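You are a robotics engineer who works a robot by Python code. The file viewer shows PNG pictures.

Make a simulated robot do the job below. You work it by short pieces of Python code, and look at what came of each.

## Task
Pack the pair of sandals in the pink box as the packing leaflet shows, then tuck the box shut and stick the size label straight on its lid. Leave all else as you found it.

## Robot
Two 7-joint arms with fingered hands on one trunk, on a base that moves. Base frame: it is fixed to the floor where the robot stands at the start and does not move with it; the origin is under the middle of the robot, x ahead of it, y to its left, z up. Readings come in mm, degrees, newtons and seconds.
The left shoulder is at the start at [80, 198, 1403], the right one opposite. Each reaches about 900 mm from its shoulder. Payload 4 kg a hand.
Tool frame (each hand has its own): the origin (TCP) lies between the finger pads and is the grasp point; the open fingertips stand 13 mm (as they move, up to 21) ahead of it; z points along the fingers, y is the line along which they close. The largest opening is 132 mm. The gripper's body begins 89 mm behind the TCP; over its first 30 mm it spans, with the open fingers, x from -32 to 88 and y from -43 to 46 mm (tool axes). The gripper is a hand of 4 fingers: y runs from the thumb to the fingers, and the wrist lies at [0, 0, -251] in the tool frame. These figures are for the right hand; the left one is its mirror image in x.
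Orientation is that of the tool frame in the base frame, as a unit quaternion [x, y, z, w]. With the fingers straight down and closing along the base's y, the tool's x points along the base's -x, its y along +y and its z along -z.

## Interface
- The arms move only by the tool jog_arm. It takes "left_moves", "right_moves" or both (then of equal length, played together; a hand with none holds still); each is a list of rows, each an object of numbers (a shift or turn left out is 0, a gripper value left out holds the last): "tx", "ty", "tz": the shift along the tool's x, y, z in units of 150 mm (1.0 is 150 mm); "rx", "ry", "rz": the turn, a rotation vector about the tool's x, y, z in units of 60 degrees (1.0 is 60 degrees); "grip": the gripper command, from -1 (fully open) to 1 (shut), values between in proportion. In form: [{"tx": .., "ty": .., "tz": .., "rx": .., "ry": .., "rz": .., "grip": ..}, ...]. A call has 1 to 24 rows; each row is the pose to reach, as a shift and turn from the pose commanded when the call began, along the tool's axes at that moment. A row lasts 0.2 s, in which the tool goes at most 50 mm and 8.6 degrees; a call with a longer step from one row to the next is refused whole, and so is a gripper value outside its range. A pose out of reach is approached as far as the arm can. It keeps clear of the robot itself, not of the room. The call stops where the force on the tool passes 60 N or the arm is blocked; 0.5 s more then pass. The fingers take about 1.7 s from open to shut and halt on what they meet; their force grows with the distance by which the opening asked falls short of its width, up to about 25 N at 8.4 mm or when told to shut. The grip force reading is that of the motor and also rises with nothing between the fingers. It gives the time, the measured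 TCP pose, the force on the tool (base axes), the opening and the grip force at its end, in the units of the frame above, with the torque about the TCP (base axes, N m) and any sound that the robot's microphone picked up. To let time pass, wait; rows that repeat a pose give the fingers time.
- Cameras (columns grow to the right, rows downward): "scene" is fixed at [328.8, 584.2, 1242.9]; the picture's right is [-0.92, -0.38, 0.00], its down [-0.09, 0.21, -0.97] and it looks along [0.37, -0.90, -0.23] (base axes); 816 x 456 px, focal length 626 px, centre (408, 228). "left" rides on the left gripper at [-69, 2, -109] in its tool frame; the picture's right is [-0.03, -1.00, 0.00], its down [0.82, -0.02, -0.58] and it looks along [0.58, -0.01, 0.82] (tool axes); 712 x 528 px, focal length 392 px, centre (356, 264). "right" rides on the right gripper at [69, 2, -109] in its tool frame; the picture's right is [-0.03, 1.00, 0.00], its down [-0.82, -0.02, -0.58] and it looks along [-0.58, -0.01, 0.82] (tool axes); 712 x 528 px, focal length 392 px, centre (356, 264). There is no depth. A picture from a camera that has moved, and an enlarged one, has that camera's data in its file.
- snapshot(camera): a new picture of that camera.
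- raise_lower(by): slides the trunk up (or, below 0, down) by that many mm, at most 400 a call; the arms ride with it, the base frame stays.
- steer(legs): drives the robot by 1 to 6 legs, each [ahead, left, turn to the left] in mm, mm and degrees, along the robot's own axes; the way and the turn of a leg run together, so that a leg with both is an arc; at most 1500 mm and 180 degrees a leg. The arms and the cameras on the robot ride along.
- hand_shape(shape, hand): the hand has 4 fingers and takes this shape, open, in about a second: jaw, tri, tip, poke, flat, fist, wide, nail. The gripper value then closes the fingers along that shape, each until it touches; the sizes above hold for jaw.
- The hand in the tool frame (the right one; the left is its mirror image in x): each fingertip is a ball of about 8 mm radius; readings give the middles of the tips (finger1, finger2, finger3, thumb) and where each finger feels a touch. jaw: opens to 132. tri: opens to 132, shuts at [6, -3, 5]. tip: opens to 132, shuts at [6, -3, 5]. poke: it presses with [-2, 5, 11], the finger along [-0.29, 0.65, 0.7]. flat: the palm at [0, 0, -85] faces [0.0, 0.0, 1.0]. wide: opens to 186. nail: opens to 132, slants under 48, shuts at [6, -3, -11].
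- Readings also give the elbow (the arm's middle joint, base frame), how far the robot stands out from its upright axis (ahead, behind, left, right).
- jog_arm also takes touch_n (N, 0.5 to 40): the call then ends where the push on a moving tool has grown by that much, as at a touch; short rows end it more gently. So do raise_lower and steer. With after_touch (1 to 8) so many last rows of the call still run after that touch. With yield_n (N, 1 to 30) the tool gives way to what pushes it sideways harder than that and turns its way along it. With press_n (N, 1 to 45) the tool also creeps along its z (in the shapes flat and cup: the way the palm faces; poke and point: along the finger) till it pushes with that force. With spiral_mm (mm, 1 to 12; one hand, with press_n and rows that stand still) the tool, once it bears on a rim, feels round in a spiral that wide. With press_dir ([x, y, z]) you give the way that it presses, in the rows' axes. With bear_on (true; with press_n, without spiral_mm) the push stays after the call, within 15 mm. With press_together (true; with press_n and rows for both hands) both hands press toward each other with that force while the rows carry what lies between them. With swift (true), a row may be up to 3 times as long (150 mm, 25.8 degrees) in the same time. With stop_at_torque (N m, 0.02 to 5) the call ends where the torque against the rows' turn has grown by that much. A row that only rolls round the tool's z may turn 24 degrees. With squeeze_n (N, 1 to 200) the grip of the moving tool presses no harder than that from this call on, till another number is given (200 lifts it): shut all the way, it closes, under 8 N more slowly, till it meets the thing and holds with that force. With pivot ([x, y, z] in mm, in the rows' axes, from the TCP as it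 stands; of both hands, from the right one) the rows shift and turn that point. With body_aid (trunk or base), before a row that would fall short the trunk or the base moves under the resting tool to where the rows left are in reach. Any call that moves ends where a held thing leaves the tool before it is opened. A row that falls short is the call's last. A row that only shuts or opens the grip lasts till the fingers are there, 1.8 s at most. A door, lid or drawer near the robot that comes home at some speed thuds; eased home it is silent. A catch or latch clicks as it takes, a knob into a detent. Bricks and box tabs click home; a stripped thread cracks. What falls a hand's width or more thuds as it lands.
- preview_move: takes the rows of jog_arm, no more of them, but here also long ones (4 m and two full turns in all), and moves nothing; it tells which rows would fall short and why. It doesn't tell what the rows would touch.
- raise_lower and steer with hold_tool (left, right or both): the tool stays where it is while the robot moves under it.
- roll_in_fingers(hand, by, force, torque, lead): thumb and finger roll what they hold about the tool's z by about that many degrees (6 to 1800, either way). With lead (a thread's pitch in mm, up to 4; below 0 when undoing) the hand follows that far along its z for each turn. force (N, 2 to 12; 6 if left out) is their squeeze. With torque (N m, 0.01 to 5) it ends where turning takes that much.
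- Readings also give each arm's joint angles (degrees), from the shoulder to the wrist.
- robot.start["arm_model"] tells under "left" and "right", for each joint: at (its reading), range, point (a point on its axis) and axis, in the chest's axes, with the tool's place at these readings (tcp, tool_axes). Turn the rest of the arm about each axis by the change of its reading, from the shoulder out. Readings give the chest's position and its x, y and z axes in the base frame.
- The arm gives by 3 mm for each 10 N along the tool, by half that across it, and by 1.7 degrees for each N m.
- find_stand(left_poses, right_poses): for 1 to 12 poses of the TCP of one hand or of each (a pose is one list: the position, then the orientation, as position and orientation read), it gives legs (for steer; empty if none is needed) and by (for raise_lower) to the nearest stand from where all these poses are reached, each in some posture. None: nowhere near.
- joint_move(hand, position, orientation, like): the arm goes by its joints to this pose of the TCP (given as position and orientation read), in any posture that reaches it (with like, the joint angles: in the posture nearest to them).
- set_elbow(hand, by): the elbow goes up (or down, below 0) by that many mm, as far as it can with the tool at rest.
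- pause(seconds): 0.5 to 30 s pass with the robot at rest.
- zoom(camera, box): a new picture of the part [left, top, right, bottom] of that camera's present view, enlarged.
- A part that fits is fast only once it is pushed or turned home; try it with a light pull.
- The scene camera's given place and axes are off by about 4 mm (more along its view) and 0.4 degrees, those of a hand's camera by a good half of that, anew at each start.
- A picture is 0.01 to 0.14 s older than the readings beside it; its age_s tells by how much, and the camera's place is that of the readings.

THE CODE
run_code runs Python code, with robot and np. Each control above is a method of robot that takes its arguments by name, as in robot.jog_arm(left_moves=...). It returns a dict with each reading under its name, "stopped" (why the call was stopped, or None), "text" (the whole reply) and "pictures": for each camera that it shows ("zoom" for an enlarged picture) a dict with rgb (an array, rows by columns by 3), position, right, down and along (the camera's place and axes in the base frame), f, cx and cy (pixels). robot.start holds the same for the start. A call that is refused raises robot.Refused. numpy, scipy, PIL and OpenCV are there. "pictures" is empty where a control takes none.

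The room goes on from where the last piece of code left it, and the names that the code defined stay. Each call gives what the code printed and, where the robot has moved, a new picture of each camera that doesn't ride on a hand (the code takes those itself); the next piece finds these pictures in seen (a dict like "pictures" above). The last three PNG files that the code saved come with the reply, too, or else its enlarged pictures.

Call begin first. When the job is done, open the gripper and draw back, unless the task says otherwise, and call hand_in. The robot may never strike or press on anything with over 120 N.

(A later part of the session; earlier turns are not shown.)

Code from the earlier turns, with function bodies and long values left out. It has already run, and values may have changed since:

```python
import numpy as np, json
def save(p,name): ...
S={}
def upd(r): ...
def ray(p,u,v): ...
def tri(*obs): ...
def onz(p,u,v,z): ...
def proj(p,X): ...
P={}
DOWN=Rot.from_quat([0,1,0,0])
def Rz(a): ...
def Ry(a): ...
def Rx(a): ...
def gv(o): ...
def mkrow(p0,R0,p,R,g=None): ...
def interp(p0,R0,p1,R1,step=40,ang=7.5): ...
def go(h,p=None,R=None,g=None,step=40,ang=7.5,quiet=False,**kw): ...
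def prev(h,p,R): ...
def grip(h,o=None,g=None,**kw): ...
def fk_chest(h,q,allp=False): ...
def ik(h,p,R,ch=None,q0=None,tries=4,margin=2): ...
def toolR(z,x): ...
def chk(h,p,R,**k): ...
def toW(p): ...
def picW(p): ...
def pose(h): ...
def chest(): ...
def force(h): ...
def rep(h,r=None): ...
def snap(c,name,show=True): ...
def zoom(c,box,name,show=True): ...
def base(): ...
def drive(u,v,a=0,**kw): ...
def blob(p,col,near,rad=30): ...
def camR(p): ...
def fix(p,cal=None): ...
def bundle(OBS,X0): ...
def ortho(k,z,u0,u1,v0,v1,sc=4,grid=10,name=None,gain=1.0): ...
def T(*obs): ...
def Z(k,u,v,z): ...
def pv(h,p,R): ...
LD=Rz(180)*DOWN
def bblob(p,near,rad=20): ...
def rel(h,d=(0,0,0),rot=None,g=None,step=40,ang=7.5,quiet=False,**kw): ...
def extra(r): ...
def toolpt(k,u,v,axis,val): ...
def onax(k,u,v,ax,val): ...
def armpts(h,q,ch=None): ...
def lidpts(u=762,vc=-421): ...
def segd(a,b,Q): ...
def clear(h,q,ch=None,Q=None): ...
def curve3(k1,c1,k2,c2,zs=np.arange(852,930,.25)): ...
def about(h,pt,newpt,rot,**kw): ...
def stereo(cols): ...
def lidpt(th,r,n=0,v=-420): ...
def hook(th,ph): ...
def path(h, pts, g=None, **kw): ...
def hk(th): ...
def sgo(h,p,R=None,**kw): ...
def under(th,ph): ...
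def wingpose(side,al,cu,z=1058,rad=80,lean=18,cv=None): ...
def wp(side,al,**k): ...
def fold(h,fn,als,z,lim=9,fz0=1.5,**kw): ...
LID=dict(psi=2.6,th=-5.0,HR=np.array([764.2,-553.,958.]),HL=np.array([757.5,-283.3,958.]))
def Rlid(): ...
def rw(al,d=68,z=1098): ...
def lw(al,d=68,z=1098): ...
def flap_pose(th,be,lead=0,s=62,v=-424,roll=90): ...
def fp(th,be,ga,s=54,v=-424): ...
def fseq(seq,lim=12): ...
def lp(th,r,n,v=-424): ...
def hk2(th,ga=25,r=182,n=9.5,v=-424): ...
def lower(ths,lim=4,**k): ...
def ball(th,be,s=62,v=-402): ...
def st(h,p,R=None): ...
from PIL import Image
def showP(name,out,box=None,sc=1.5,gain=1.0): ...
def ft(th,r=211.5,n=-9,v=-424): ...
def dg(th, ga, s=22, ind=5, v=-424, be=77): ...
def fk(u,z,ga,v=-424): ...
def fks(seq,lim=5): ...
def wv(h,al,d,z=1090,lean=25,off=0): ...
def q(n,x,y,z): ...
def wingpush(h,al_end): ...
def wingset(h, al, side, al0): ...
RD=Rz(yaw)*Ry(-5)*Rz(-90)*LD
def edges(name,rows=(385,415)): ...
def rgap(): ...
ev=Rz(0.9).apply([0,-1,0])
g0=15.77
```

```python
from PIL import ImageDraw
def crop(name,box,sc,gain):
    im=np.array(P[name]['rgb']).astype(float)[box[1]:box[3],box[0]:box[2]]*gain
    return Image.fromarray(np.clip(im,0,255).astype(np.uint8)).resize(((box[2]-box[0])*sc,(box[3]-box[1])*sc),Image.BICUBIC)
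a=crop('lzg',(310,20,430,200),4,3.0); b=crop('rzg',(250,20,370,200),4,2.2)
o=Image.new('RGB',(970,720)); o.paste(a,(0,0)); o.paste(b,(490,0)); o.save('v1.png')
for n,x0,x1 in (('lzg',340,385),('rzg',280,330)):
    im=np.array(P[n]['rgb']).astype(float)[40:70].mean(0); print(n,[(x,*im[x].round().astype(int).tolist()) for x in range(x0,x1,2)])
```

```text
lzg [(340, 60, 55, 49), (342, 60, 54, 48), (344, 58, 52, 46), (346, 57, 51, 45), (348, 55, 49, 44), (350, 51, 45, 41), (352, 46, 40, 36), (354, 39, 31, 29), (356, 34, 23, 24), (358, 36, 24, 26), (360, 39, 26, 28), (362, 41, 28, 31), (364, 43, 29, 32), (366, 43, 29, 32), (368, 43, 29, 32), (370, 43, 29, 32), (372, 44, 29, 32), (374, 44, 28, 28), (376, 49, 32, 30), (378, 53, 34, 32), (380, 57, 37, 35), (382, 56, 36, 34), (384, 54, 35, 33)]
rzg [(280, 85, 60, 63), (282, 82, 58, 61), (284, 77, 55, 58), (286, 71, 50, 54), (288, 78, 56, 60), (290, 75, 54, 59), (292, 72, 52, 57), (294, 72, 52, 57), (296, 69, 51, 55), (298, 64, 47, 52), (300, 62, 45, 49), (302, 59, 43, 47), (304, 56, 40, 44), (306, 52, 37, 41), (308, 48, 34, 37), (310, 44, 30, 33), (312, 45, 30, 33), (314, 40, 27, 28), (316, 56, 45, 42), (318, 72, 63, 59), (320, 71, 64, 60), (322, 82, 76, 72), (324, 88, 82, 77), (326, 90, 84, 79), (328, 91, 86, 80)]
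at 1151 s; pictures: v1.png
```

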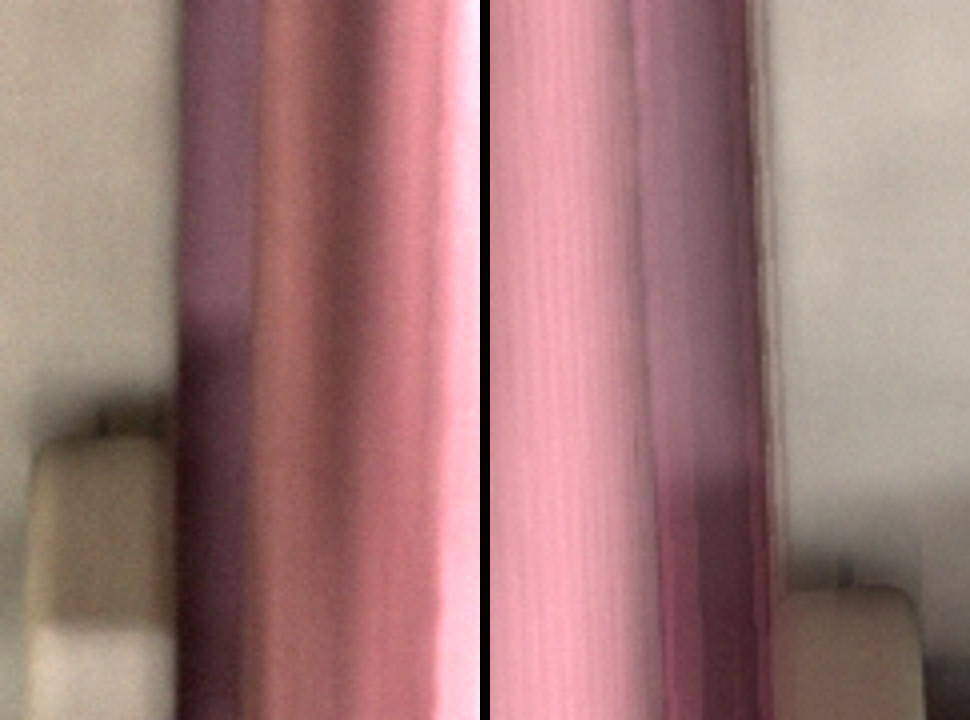

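```python
sgo('left',[600,-130,1040],LD,quiet=True)
sgo('right',[618,-420,1020],DOWN,quiet=True); sgo('right',[618,-296,1005],DOWN,step=20)
zoom('right',[300,170,420,260],'rzl',False); print(P['rzl']['position'])
showP('rzl','v1',gain=1.8,sc=1.3)
im=np.array(P['rzl']['rgb']).astype(float)[40:70].mean(0); print([(x,*im[x].round().astype(int).tolist()) for x in range(330,420,2)])
```

```text
right pos [ 616.7 -298.2 1003.2] z [-0.0, -0.004, -1.0] y [0.003, 1.0, -0.004] F [ 0.1 -0.6  0. ] M [0.0, 0.01, -0.01] open 59.7 gf 0.2 stop None
[ 547.1 -296.5 1111.7]
[(330, 41, 38, 31), (332, 42, 39, 32), (334, 43, 40, 33), (336, 47, 43, 37), (338, 47, 44, 38), (340, 42, 40, 36), (342, 33, 31, 29), (344, 20, 18, 18), (346, 19, 17, 18), (348, 20, 18, 19), (350, 21, 18, 20), (352, 21, 19, 20), (354, 19, 17, 19), (356, 17, 15, 16), (358, 11, 9, 10), (360, 9, 6, 7), (362, 12, 8, 9), (364, 18, 11, 12), (366, 39, 31, 30), (368, 47, 42, 39), (370, 52, 49, 45), (372, 51, 48, 44), (374, 51, 49, 44), (376, 50, 48, 44), (378, 50, 48, 44), (380, 50, 48, 43), (382, 50, 48, 43), (384, 51, 48, 44), (386, 51, 48, 44), (388, 50, 47, 43), (390, 50, 47, 43), (392, 49, 46, 42), (394, 49, 46, 42), (396, 49, 46, 42), (398, 48, 46, 41), (400, 48, 46, 41), (402, 49, 46, 41), (404, 49, 46, 41), (406, 49, 46, 42), (408, 49, 46, 41), (410, 49, 46, 42), (412, 49, 47, 42), (414, 50, 47, 42), (416, 50, 47, 42), (418, 49, 46, 42)]
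at 1156 s; pictures: scene, v1.png
```

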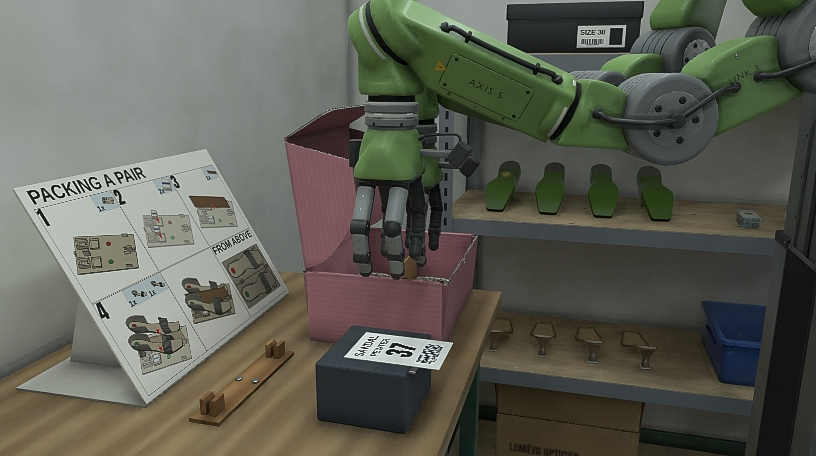

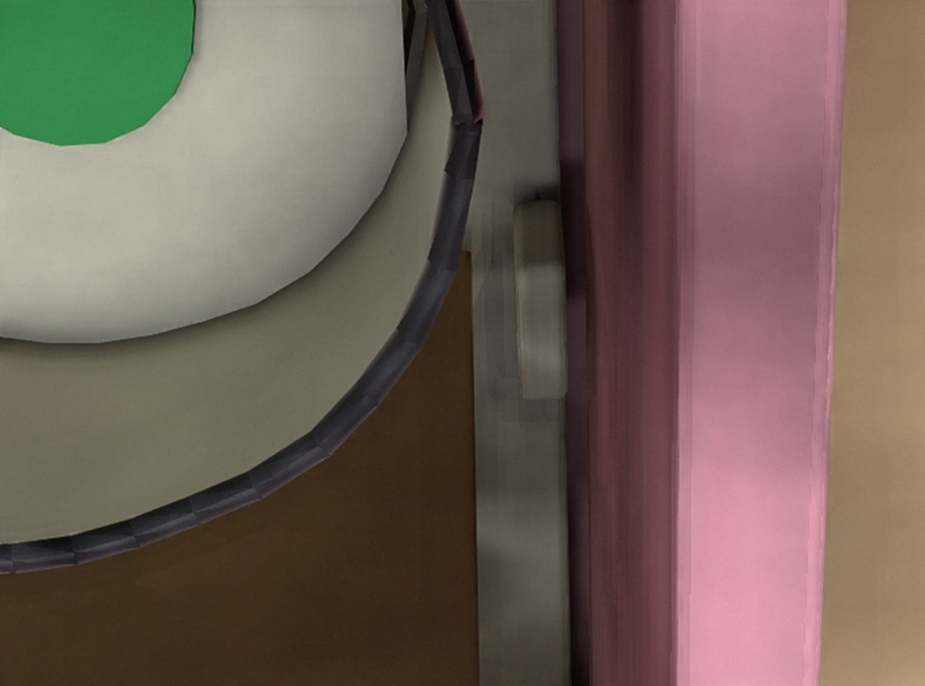

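```python
for n,rows,x0,x1 in (('rzl',(70,100),420,462),('rzg',(70,100),282,326)):
    im=np.array(P[n]['rgb']).astype(float)[rows[0]:rows[1]].mean(0); print(n,[(x,*im[x].round().astype(int).tolist()) for x in range(x0,x1,1)])
print(onax('rzl',428,85,2,856)-onax('rzl',448,85,2,856), onax('rzg',290,85,2,856)-onax('rzg',310,85,2,856))
a=crop('rzl',(385,20,505,200),4,3.0); b=crop('rzg',(250,20,370,200),4,2.2)
o=Image.new('RGB',(970,720)); o.paste(a,(0,0)); o.paste(b,(490,0)); o.save('v1.png')
```

```text
rzl [(420, 48, 45, 41), (421, 46, 43, 39), (422, 44, 42, 38), (423, 43, 41, 37), (424, 41, 39, 35), (425, 40, 38, 34), (426, 39, 37, 34), (427, 34, 32, 29), (428, 32, 29, 26), (429, 30, 25, 24), (430, 24, 17, 18), (431, 24, 16, 18), (432, 26, 17, 19), (433, 27, 18, 20), (434, 28, 19, 21), (435, 30, 20, 23), (436, 31, 21, 24), (437, 32, 22, 25), (438, 32, 22, 25), (439, 33, 23, 26), (440, 34, 24, 27), (441, 34, 24, 27), (442, 34, 24, 27), (443, 35, 24, 27), (444, 35, 24, 27), (445, 34, 24, 27), (446, 35, 24, 27), (447, 36, 25, 28), (448, 37, 25, 27), (449, 31, 19, 20), (450, 34, 22, 21), (451, 38, 25, 24), (452, 40, 27, 26), (453, 41, 27, 26), (454, 42, 28, 27), (455, 43, 29, 27), (456, 43, 29, 27), (457, 44, 29, 28), (458, 45, 30, 28), (459, 45, 30, 28), (460, 45, 30, 29), (461, 45, 30, 29)]
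rzg [(282, 84, 59, 63), (283, 81, 58, 61), (284, 76, 54, 57), (285, 73, 52, 55), (286, 69, 50, 52), (287, 67, 48, 51), (288, 70, 51, 54), (289, 74, 54, 58), (290, 76, 55, 59), (291, 75, 54, 59), (292, 74, 53, 58), (293, 72, 53, 57), (294, 72, 52, 57), (295, 71, 52, 56), (296, 70, 52, 56), (297, 69, 51, 55), (298, 67, 49, 54), (299, 64, 47, 51), (300, 63, 46, 51), (301, 62, 46, 50), (302, 61, 45, 49), (303, 59, 43, 47), (304, 58, 42, 46), (305, 57, 41, 45), (306, 55, 40, 44), (307, 53, 38, 42), (308, 51, 37, 40), (309, 48, 34, 38), (310, 46, 33, 36), (311, 45, 31, 34), (312, 46, 32, 34), (313, 46, 32, 34), (314, 44, 30, 33), (315, 41, 28, 29), (316, 45, 33, 33), (317, 54, 44, 42), (318, 62, 52, 49), (319, 72, 64, 60), (320, 72, 64, 60), (321, 70, 63, 59), (322, 76, 70, 66), (323, 80, 74, 70), (324, 82, 77, 72), (325, 84, 79, 74)]
[-0.1 -2.3  0. ] [-0.1 -2.4  0. ]
at 1156 s; pictures: v1.png
```

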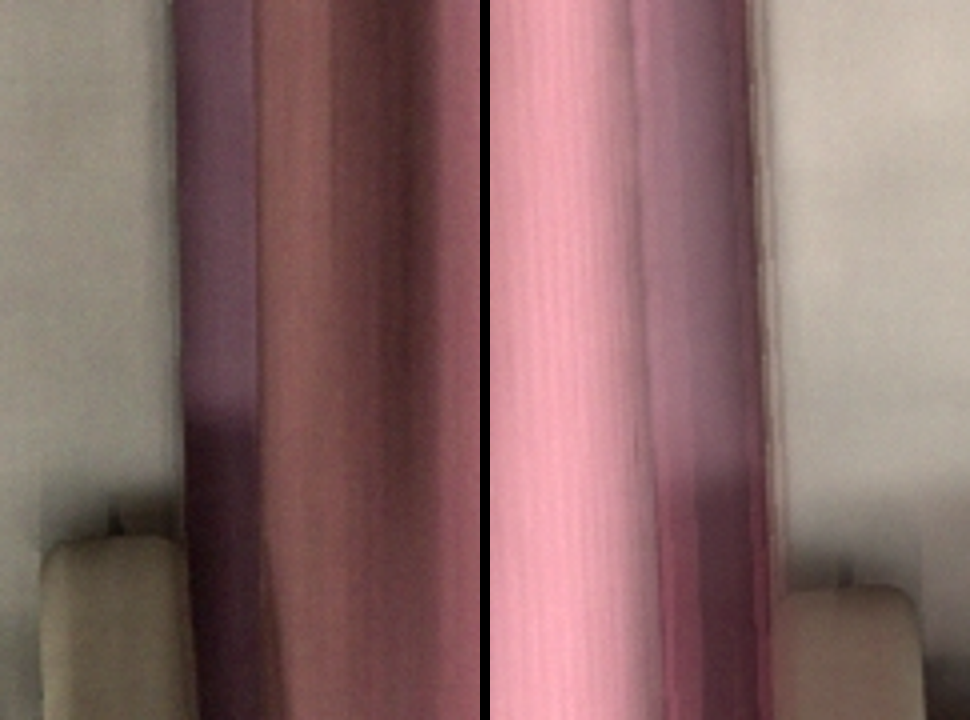

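```python
sgo('right',[618,-420,1020],DOWN,quiet=True); sgo('right',[618,-559,1005],DOWN,step=25,quiet=True)
sgo('left',[615,-310,1040],Ry(-6)*LD,g=gv(24),quiet=True)
sgo('left',[630,-400,1020],Ry(-6)*Rz(-50)*LD,quiet=True)
sgo('left',[674,-415,965],RD,touch_n=3,quiet=True)
go('left',[679,-415,945],RD,step=8,touch_n=2.5,quiet=True); go('left',[679,-415,919],RD,step=5,touch_n=2.5)
grip('left',10); grip('left',g=1,squeeze_n=15)
def rgap():
    zoom('right',[305,170,425,260],'rzg',False); xs=edges('rzg')
    xo=[x for x in xs if 80<x<200][0]; c=[x for x in xs if 270<x<420]; xp=c[0]
    vo=onax('rzg',xo,400,2,958); vp=onax('rzg',xp,400,2,856)
    return round(float(vp[1]-(vo[1]+(vp[0]-vo[0])*0.016)),2), round(float(vo[1]),2), np.round(xs,1)
r0=rgap(); print(r0)
for i in range(14):
    rel('left',ev*0.7,quiet=True); r_=rgap(); print(i,pose('left')[0].round(1),force('left').round(1),r_)
    if r_[0]<10.85 or abs(r_[1]-r0[1])>2.5 or np.linalg.norm(force('left'))>7: break
showP('rzg','v1',gain=1.6,sc=1.3)
```

```text
left pos [ 680.  -415.7  919. ] z [0.086, 0.003, -0.996] y [-0.996, -0.023, -0.086] F [ 0.1 -0.4 -0.9] M [-0.01, 0.0, 0.01] open 23.4 gf 0.0 stop None
   > left_touch: [[-17.8, 0.5, 3.5], [18.7, 0.6, 3.6], [17.9, -1.8, 1.9], [-19.5, -3.2, 2.3]]
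left pos [ 680.  -415.7  919. ] z [0.086, 0.003, -0.996] y [-0.996, -0.023, -0.086] F [-0.4 -0.7  0.5] M [-0.01, 0.01, -0.02] open 9.2 gf 0.1 stop None
   > left_touch: [[-17.8, 1.2, 4.2], [18.1, 1.8, 5.4], [17.2, -1.6, 4.2], [-19.4, -2.1, 4.4]]
left pos [ 678.9 -415.5  918.6] z [0.084, 0.003, -0.996] y [-0.996, -0.023, -0.084] F [-1.6 -0.3  0. ] M [0.02, 0.08, -0.01] open 0.0 gf 14.4 stop None
(13.89, -572.59, array([153.8, 347.9, 390. ]))
0 [ 679.1 -415.   919.2] [-2.4  0.5 -0.2] (13.87, -572.64, array([151.9, 346.5, 387.9]))
1 [ 678.8 -415.4  919.9] [-0.7  0.7  0.5] (13.78, -572.73, array([149.7, 344.5, 380.2]))
2 [ 680.  -416.9  918.3] [-1.4  1.2  0.4] (13.24, -572.75, array([145.8, 338.2, 371.5]))
3 [ 680.  -417.   918.3] [-2.2  2.4  0.6] (13.53, -573.01, array([144.4, 337.4, 370.6]))
4 [ 680.9 -417.8  920.2] [-1.6  2.7  2.1] (13.16, -573.3, array([140.7, 332.3, 364.8]))
5 [ 679.7 -417.8  919.2] [-0.7  3.3 -0.5] (13.17, -573.34, array([141.4, 332.9, 365. ]))
6 [ 679.8 -418.4  920.2] [-1.5  3.3  0.3] (12.6, -573.52, array([137.9, 326.3, 357.3]))
7 [ 679.6 -419.1  919.6] [-0.8  2.4  1.2] (11.94, -573.6, array([137. , 320.8, 349.7]))
8 [ 679.7 -420.9  920.6] [-0.9  2.8  1. ] (11.13, -573.88, array([133.3, 312.2, 339.7]))
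9 [ 679.5 -421.3  920.4] [-0.5  3.5  1. ] (11.12, -574.59, array([122.8, 305.9, 332.6]))
10 [ 679.5 -421.3  920.4] [-1.5  3.   1.3] (11.12, -574.7, array([122.7, 305.8, 332.5]))
11 [ 680.5 -422.   918.3] [-1.6  2.8  1.1] (11.12, -575.44, array([113.3, 300.2, 326. ]))
at 1178 s; pictures: scene, v1.png
```

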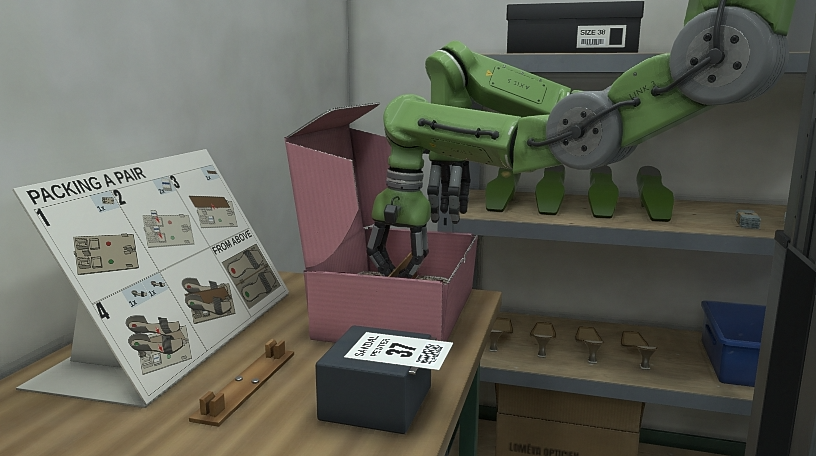

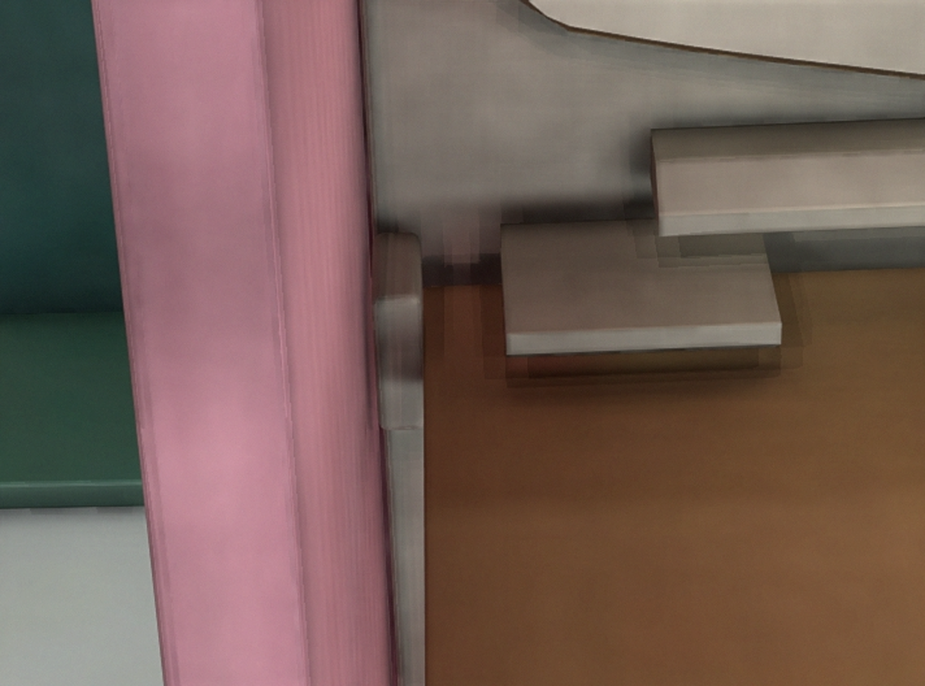

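```python
for i in range(14):
    rel('left',-ev*0.6,quiet=True); r_=rgap(); print(i,pose('left')[0].round(1),force('left').round(1),r_, round(r_[2][-1]-r_[2][-2],1))
    if r_[2][-1]-r_[2][-2]>58 or r_[0]>11.5: break
grip('left',22); print(rgap())
rel('left',(-4,0,50),step=10,quiet=True); print(rgap())
showP('rzg','v1',gain=1.6,sc=1.3); snap('left','l118',True)
```

```text
0 [ 679.4 -422.   918.7] [-1.   3.  -0.1] (11.14, -575.45, array([112.9, 300.1, 326.1])) 26.0
1 [ 679.3 -421.6  919.2] [-0.6 -0.  -0.6] (11.29, -575.36, array([116.5, 303.3, 329.6])) 26.3
2 [ 679.3 -421.8  919.1] [-0.8  0.2  0.2] (11.17, -575.45, array([121.8, 305.9, 332.5])) 26.6
3 [ 679.2 -421.7  919.1] [-0.5  1.2 -0.2] (11.19, -575.43, array([119.8, 304.9, 331.8])) 26.9
4 [ 678.1 -420.8  919.4] [0.5 0.7 0.5] (11.22, -575.39, array([122.3, 306.6, 343.7])) 37.1
5 [ 679.  -420.7  919.5] [-0.3 -1.  -0.3] (11.27, -575.4, array([122.1, 306.8, 348.3])) 41.5
6 [ 678.7 -420.5  919.7] [-0.5 -0.   0. ] (11.23, -575.41, array([122.1, 306.5, 350.7])) 44.2
7 [ 679.2 -417.8  920. ] [-1.  -0.7  0. ] (11.24, -575.42, array([122. , 306.5, 362.8])) 56.3
8 [ 680.  -417.9  918. ] [-0.9  0.1 -0.1] (11.27, -575.34, array([122.9, 307.3, 367. ])) 59.7
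left pos [ 680.2 -417.7  918. ] z [0.084, 0.003, -0.996] y [-0.996, -0.026, -0.084] F [0.6 0.1 0.2] M [-0.01, 0.01, 0.0] open 21.9 gf 0.0 stop None
(11.27, -575.4, array([121. , 306.1, 366.2]))
(11.28, -575.39, array([121. , 306.1, 366.2]))
at 1184 s; pictures: scene, v1.png, l118.png
```

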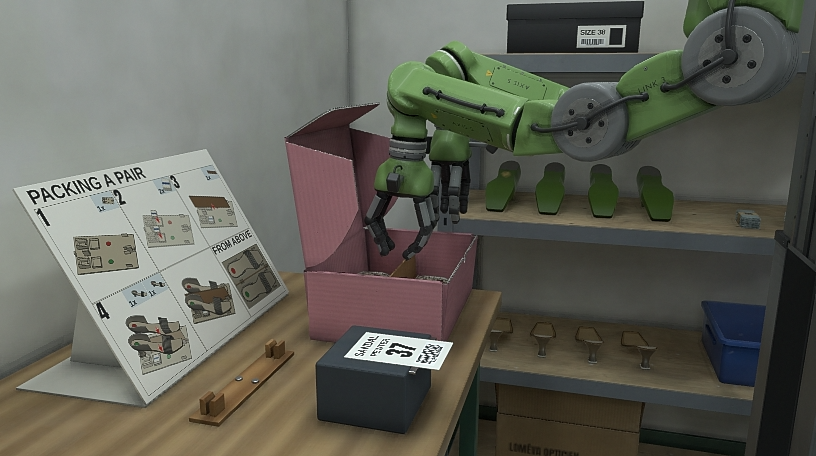

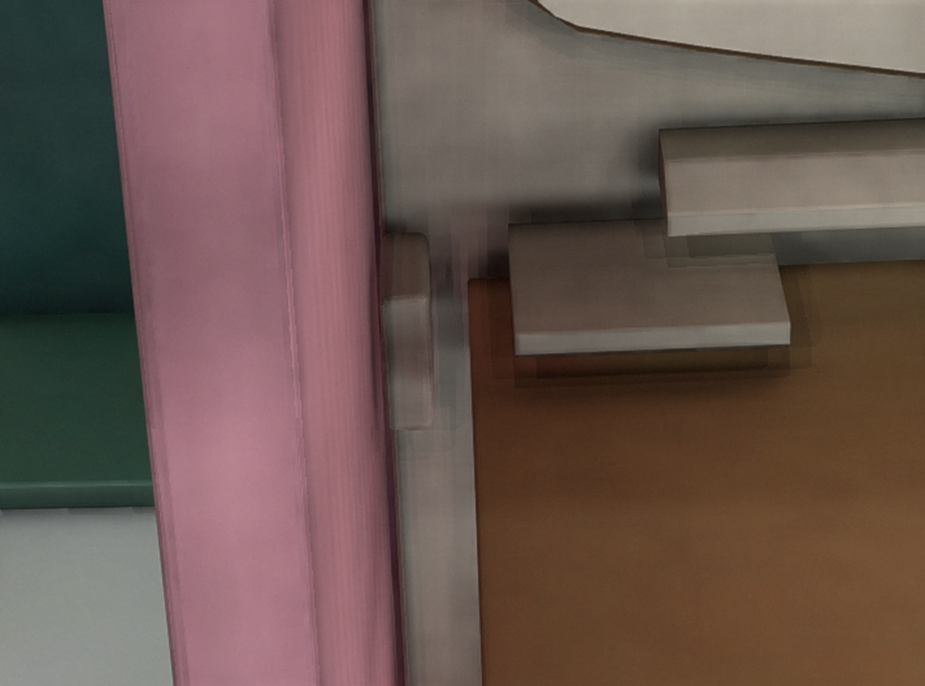

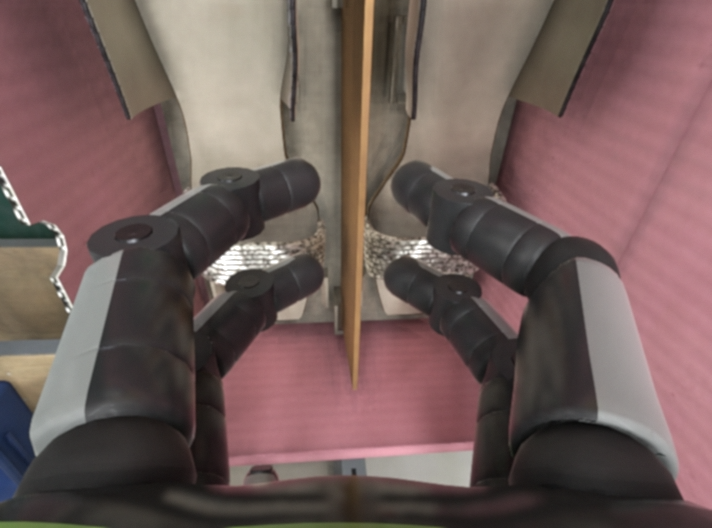

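```python
sgo('left',[630,-390,1025],Ry(-6)*Rz(-50)*LD,quiet=True); sgo('left',[610,-290,1045],LD,quiet=True); sgo('left',[600,-120,1050],LD,quiet=True)
sgo('right',[610,-560,1070],Ry(-15)*DOWN,g=gv(40),quiet=True)
zoom('scene',[260,80,420,300],'sz60',True)
```

```text
at 1192 s; pictures: scene, sz60.png
```

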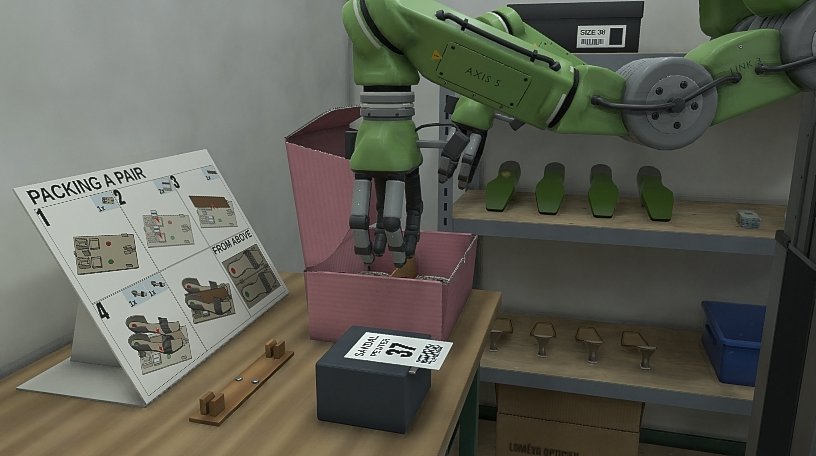

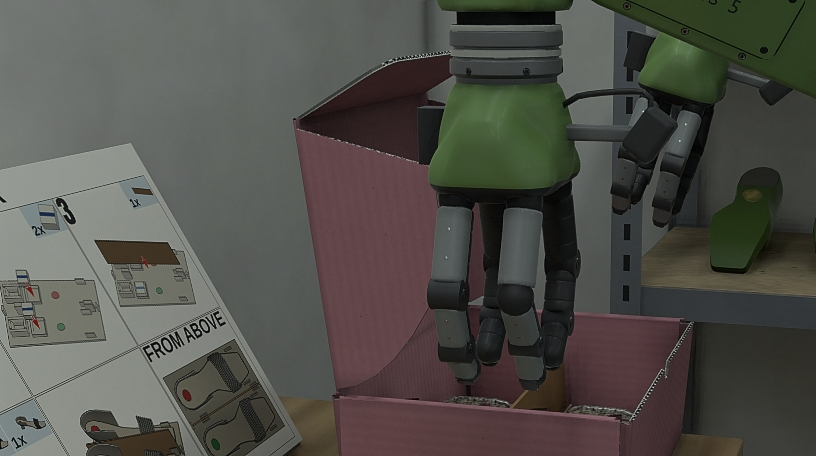

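```python
a=onax('sz60',296,131,1,-291); b=onax('sz60',336,389,1,-291); th=-np.degrees(np.arctan2(a[0]-b[0],a[2]-b[2])); print(a,b,th)
LID.update(psi=0.9,th=th,HL=np.array([b[0]-2,-293.3,958.]),HR=np.array([b[0]-2+2.5,-560.8,958.]))
print(base(),chest()[0])
q_=np.array(S['right_joint angles'],float)
for al,d in ((87,140),(87,70),(100,70),(115,70),(130,70)):
    p,R=wv('right',al,d,z=1068,lean=55); e,q_=ik('right',p,R,q0=q_); print(al,p.round(0),round(float(e),1),q_.round(0), (p+R.apply([0,0,-251])).round(0))
```

```text
[ 808.4 -291.  1148.9] [ 785.4 -291.   960.6] -6.959639563223189
[ 143.5 -423.7   -0.5] [ 146.8 -423.8 1431.6]
87 [ 661. -570. 1084.] 0.0 [ -9. -39.  51. 105. 153.  82.  71.] [ 474. -584. 1252.]
87 [ 730. -565. 1076.] 0.0 [ -8. -24.  49.  92. 154.  81.  71.] [ 544. -579. 1243.]
100 [ 731. -550. 1076.] 0.0 [-19. -21.  48.  89. 133.  86.  90.] [ 547. -517. 1243.]
115 [ 736. -532. 1075.] 0.0 [-27. -12.  47.  79. 112.  98. 104.] [ 567. -448. 1240.]
130 [ 745. -516. 1074.] 0.0 [-32.   2.  43.  65.  96. 111. 113.] [ 604. -386. 1236.]
at 1192 s; pictures: none, as the robot has not moved
```

```python
rw2=lambda al,d=70,z=1068: wv('right',al,d,z=z,lean=55)
p,R=rw2(86.5,150); sgo('right',p,R)
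p,R=rw2(86.5,70); sgo('right',p,R,step=15,touch_n=3)
grip('right',14); snap('right','r120',True)
grip('right',g=1,squeeze_n=200)
zz=fold('right',rw2,(95,104,112,119,125,129.5),1067.5,fz0=1.0)
snap('right','r121',True)
```

```text
right pos [ 652.6 -569.9 1087.1] z [0.741, 0.063, -0.668] y [-0.077, 0.997, 0.008] F [ 0.1 -0.9  0.9] M [0.01, -0.01, -0.05] open 39.9 gf 0.1 stop None
right pos [ 729.2 -567.5 1075. ] z [0.741, 0.063, -0.668] y [-0.079, 0.997, 0.007] F [0.2 0.3 0.5] M [0.03, 0.03, 0.02] open 39.9 gf 0.1 stop None
right pos [ 728.7 -567.5 1075.3] z [0.741, 0.063, -0.668] y [-0.077, 0.997, 0.008] F [ 0.1  1.  -1.1] M [0.0, 0.04, 0.01] open 13.5 gf 0.0 stop None
   > right_touch: [[17.7, 1.3, 5.8], [-17.8, 2.5, 4.9], [-17.8, -0.7, 4.8], [19.7, -1.5, 4.6]]
right pos [ 728.6 -566.6 1074.6] z [0.739, 0.065, -0.67] y [-0.08, 0.997, 0.009] F [ 0.1  0.4 -1.2] M [0.0, 0.11, -0.01] open 0.0 gf 24.8 stop None
95 [ 730.2 -554.8 1075.9] [-1.2  0.4 -0.2] [0.0, 0.21, 0.04] None 1067.5
104 [ 730.9 -545.4 1075. ] [-2.3  0.6  2.8] [-0.03, 0.08, 0.02] None 1067.2
112 [ 735.4 -536.  1074. ] [-2.7  1.3  2.5] [-0.04, 0.1, 0.11] None 1067.6
119 [ 737.3 -527.3 1074.2] [-1.   0.1  1. ] [-0.04, 0.1, 0.04] None 1068.0
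125 [ 741.8 -519.6 1072.7] [-1.4  0.6 -0.1] [-0.05, 0.19, 0.1] None 1068.0
129.5 [ 746.  -519.5 1074.6] [-0.9  0.8 -0.5] [-0.05, 0.22, 0.13] None 1067.8
at 1207 s; pictures: scene, r120.png, r121.png
```

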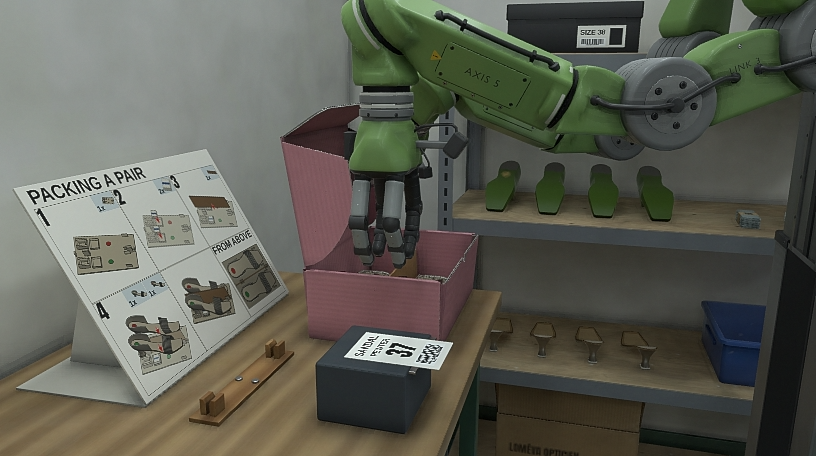

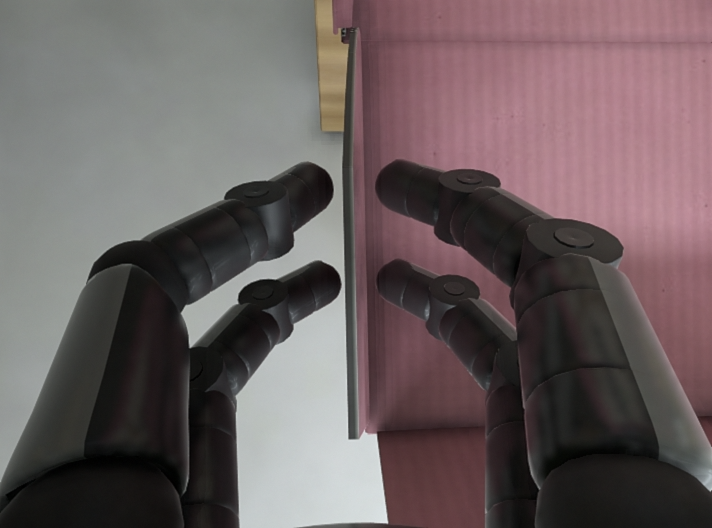

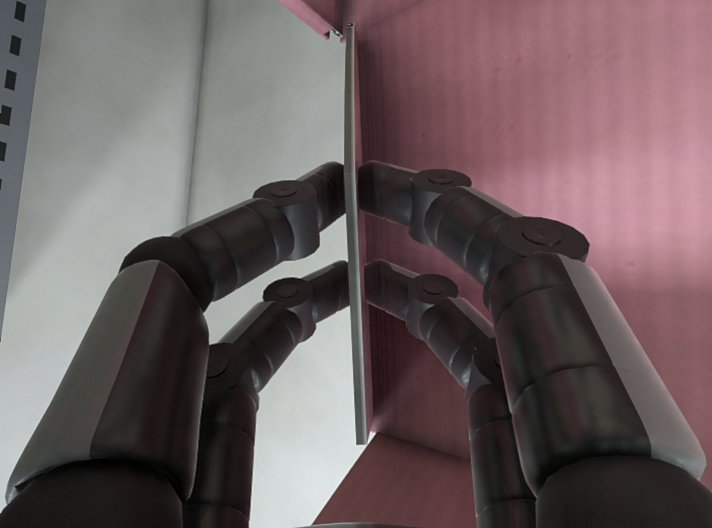

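```python
grip('right',44)
for al in (118,106,94):
    p,R=rw2(al); go('right',p,R,step=8,ang=5,quiet=True)
p,R=rw2(94,140); sgo('right',p,R,step=25,quiet=True)
p,R=wv('right',90,145,z=1075); sgo('right',p,R,step=25,g=gv(50))
snap('right','r122',True); zoom('right',[315,150,395,280],'rz122',False); showP('rz122','v2',box=(200,0,520,528),gain=1.6,sc=1.5)
```

```text
> right_touch: [-, -, -, [19.8, -23.6, 3.6]]
right pos [ 745.3 -519.  1075.7] z [0.568, -0.517, -0.64] y [0.625, 0.777, -0.074] F [-0.2  0.   0.2] M [0.0, 0.01, -0.02] open 47.4 gf 0.1 stop None
right pos [ 656.6 -563.3 1092.6] z [0.303, 0.006, -0.953] y [-0.013, 1.0, 0.002] F [ 0.3 -0.7  0.2] M [-0.01, -0.01, -0.01] open 50.6 gf 0.0 stop None
at 1215 s; pictures: scene, r122.png, v2.png
```

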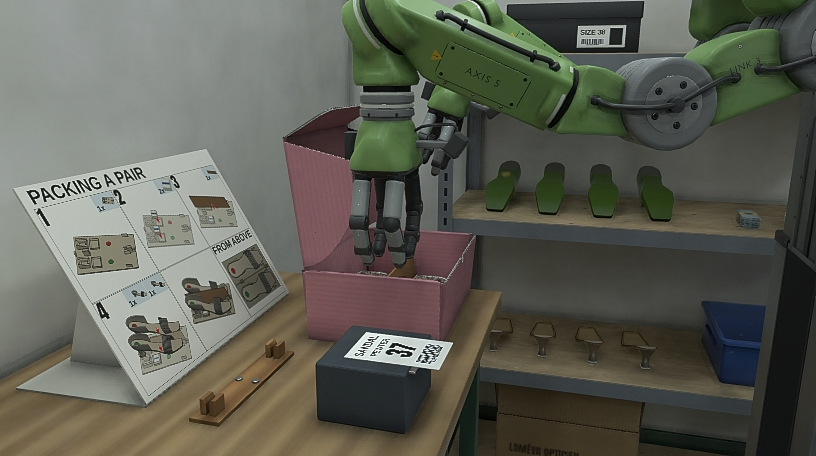

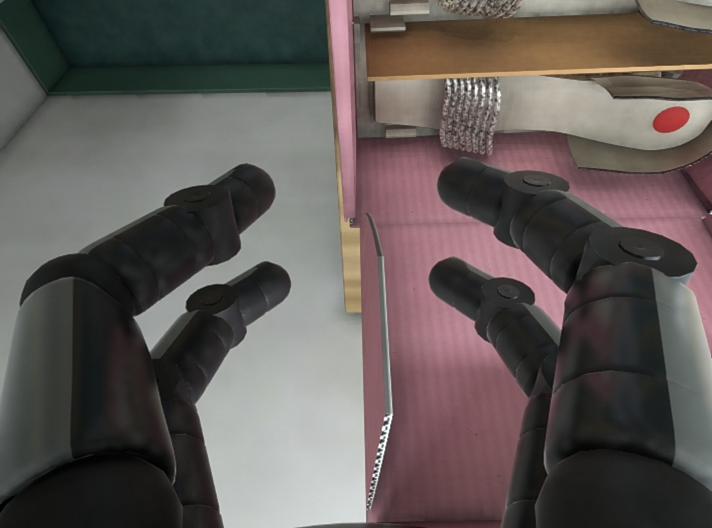

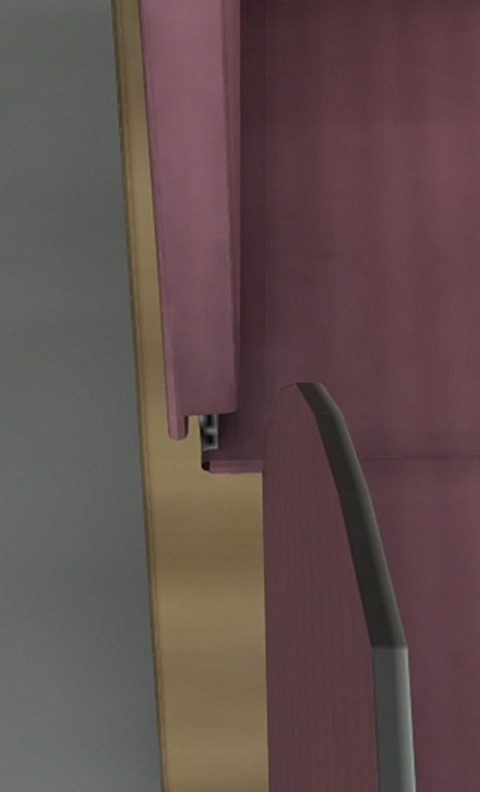

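```python
w=q('rz122',139,10,958.5); w2=q('rz122',167,405,958.5); w0=onax('r122',327,3,2,958.5); t=q('rz122',372,647,1057); print(w0,w,w2,t)
sl=(w2[1]-w[1])/(w2[0]-w[0]); print('slope',sl,(w2[1]-w0[1])/(w2[0]-w0[0]),'gap',t[1]-(w[1]+(t[0]-w[0])*0.003+9.1))
LID.update(psi=0.2,HR=np.array([LID['HR'][0]+1,w2[1]+9.1+2.3+1.5,958.]),th=-7.3); print(LID)
wingset('right',91.3,1,94)
zoom('right',[315,150,395,280],'rz123',False); showP('rz123','v2',box=(200,0,520,528),gain=1.6,sc=1.5)
```

```text
[ 631.8 -576.8  958.5] [ 717.3 -575.2  958.5] [ 777.7 -574.6  958.5] [ 703.5 -555.  1057. ]
slope 0.009243531339628993 0.015350428149225508 gap 11.111976493760835
{'psi': 0.2, 'th': -7.3, 'HR': array([ 786.9, -561.7,  958. ]), 'HL': array([ 783.4, -293.3,  958. ])}
at 1223 s; pictures: scene, v2.png
```

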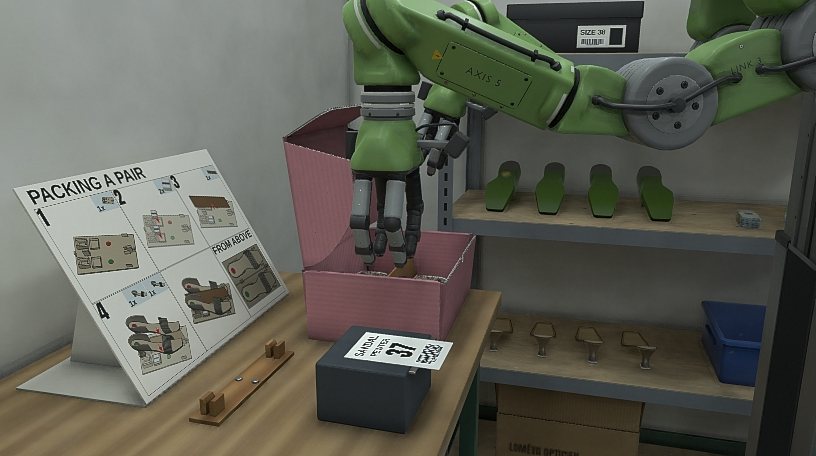

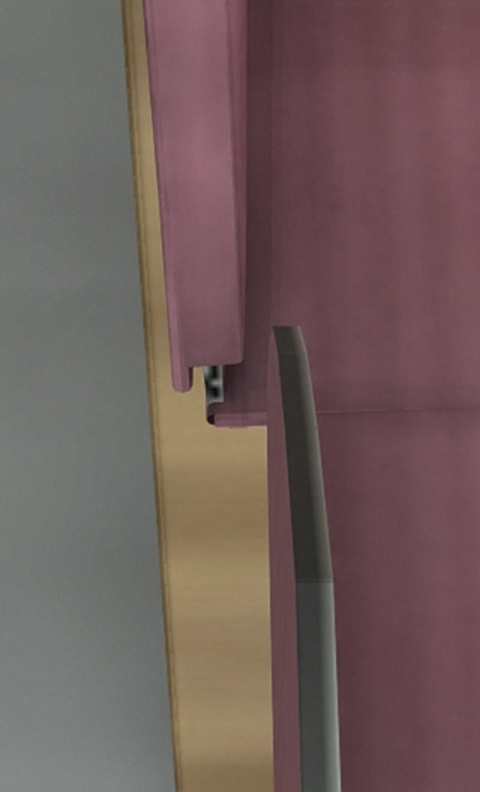

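```python
w=q('rz123',145,10,958.5); w2=q('rz123',172,360,958.5); t=q('rz123',296,582,1057); t2=q('rz123',333,582,1057); print(w,w2,t,t2)
print('gap outer',t[1]-(w[1]+(t[0]-w[0])*0.012+9.1),'inner',t2[1]-(w[1]+(t[0]-w[0])*0.012+9.1))
sgo('right',[622,-561,1060],DOWN,g=gv(60),quiet=True); sgo('right',[622,-561,1005],DOWN,quiet=True); print(rgap())
sgo('left',[615,-260,1085],Ry(-10)*LD,g=gv(50),quiet=True)
LID['HL'][0]+=3; LID['HL'][1]=-294; LID['psi']=0.6
p,R=wv('left',90,145,z=1075); sgo('left',p,R,step=25,quiet=True)
zoom('left',[320,150,400,280],'lz123',False); showP('lz123','v1',box=(200,0,520,528),gain=1.6,sc=1.5); showP('rzg','v2',gain=1.6,sc=1.0)
```

```text
[ 726.5 -574.9  958.5] [ 779.1 -574.3  958.5] [ 704.  -560.7 1057. ] [ 704.1 -557.9 1057. ]
gap outer 5.347934786354358 inner 8.112351737549488
(11.59, -576.44, array([118.5, 299.1, 360.4]))
at 1227 s; pictures: scene, v1.png, v2.png
```

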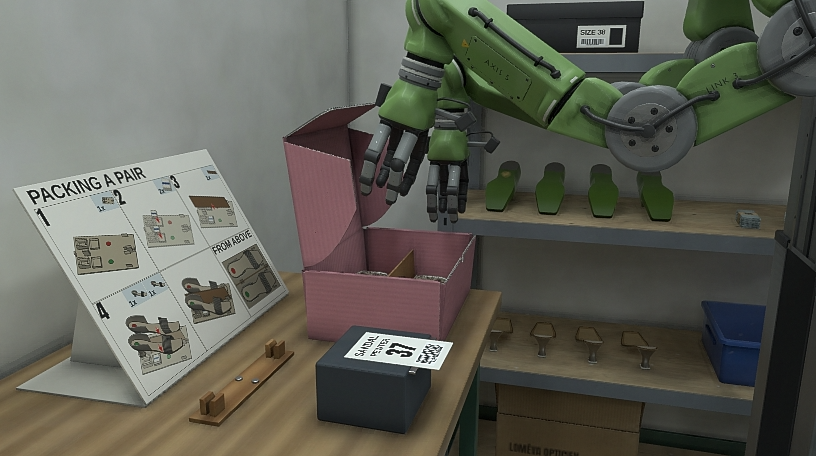

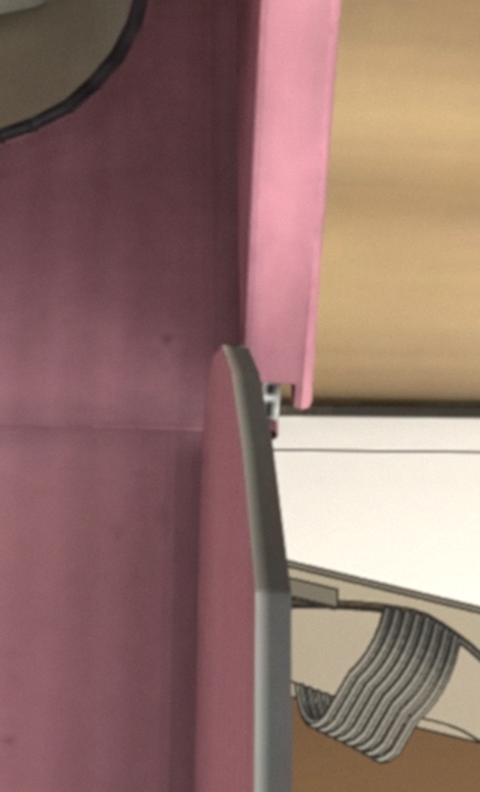

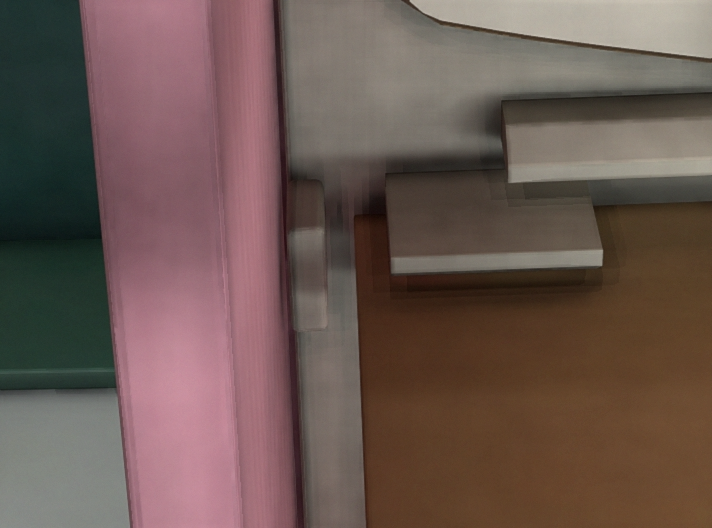

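```python
w=q('lz123',339,10,958.5); t=q('lz123',291,592,1057); print('L gap',(w[1]-(w[0]-t[0])*0.012-9.1)-t[1])
sgo('left',[620,-270,1085],Ry(-10)*LD,quiet=True,g=1); sgo('left',[580,-190,1085],LD,quiet=True)
sgo('right',[615,-540,1090],Ry(-15)*DOWN,g=1,quiet=True)
drive(112,-424,0)
sgo('right',[640,-480,1200],Ry(-25)*DOWN,quiet=True)
sgo('right',[700,-428,1240],Ry(-25)*DOWN,quiet=True)
sgo('right',[800,-428,1232],Ry(-25)*DOWN,touch_n=3,quiet=True)
sgo('right',[862,-428,1195],Ry(-25)*DOWN,touch_n=3)
HN=np.array([783.,-428.,957.])
p,R=hk2(-15,v=-428); print(p); sgo('right',p,R,step=20,touch_n=3)
lower((-8,-2,4,10,16,22,28,34),v=-428)
zoom('scene',[280,100,500,365],'sz61',True)
```

```text
L gap -2.0680803507101473
base [ 114.7 -426.5   -0.8] None
right pos [ 861.4 -428.5 1193.8] z [0.424, -0.007, -0.906] y [0.002, 1.0, -0.007] F [ 0.5  0.7 -0.2] M [-0.06, 0.03, -0.02] open 0.0 gf 24.5 stop None
[ 853.5 -428.  1142.5]
right pos [ 853.4 -429.1 1142.7] z [0.421, -0.002, -0.907] y [0.002, 1.0, -0.001] F [ 0.  -0.5  0.6] M [-0.02, -0.01, 0.04] open 0.0 gf 24.9 stop None
-8 [ 831.5 -426.1 1149.1] [ 0.4 -0.8 -0.2] None
-2 [ 814.2 -428.2 1150.9] [ 1.2 -0.   0. ] None
4 [ 792.3 -429.  1150. ] [-0.2  0.4  0.4] None
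10 [ 775.9 -427.6 1149.9] [ 0.4  0.3 -0.6] None
16 [ 756.6 -428.5 1145.2] [1.1 0.4 0.1] None
22 [ 737.  -428.2 1142.5] [ 1.7  0.3 -0.1] None
28 [ 720.8 -429.5 1134.3] [ 1.2 -0.9  0.1] None
34 [ 703.8 -426.  1125.9] [ 0.3 -0.3  0. ] None
at 1256 s; pictures: scene, sz61.png
```

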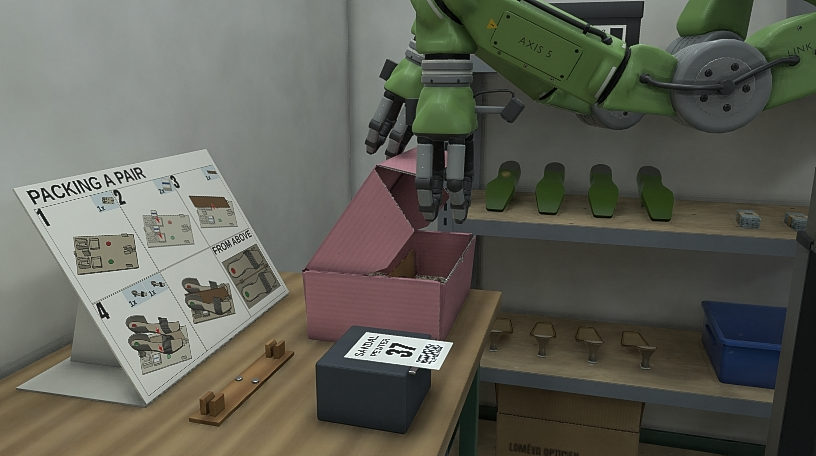

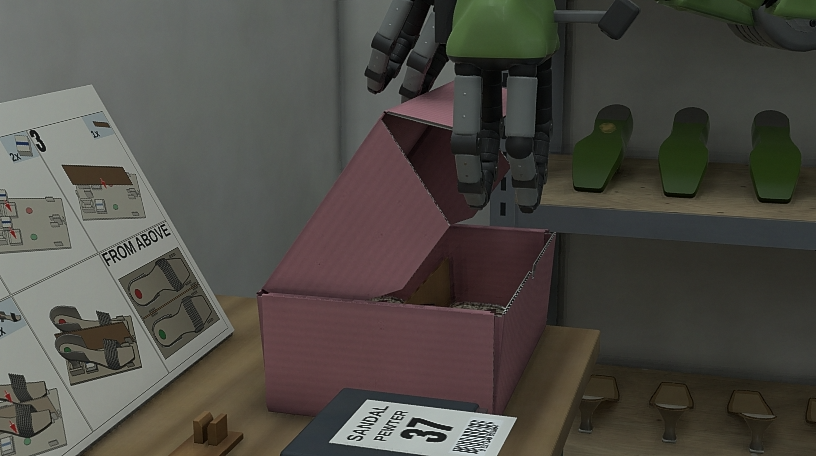

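```python
for th,v in ((38,-450),(42,-475),(46,-500),(50,-526),(54,-526),(57,-526),(60,-526)):
    lower((th,),v=v)
    if np.linalg.norm(force('right'))>4: break
sgo('left',[520,-290,1080],LD,quiet=True)
sgo('left',[508,-405,1058],LD,touch_n=3)
zoom('scene',[295,160,510,365],'sz62',True); snap('left','l124',True)
```

```text
38 [ 693.1 -450.3 1118.9] [1.7 0.4 1.1] None
42 [ 681.3 -475.6 1111.4] [1.1 0.8 0.9] None
46 [ 673.2 -498.9 1100.1] [ 1.4 -0.3  0.7] None
50 [ 663.  -526.3 1095.5] [-0.1 -0.1  0.3] None
54 [ 655.7 -526.9 1083.9] [-0.6 -0.7  1. ] None
57 [ 649.8 -524.4 1074.8] [ 0.6 -0.2  1.1] None
60 [ 644.5 -527.7 1069.1] [0.9 0.6 1.1] None
left pos [ 507.4 -403.2 1058.4] z [-0.002, -0.004, -1.0] y [0.001, -1.0, 0.004] F [0.7 0.8 0.4] M [0.03, 0.02, -0.03] open 0.0 gf 14.9 stop None
at 1270 s; pictures: scene, sz62.png, l124.png
```

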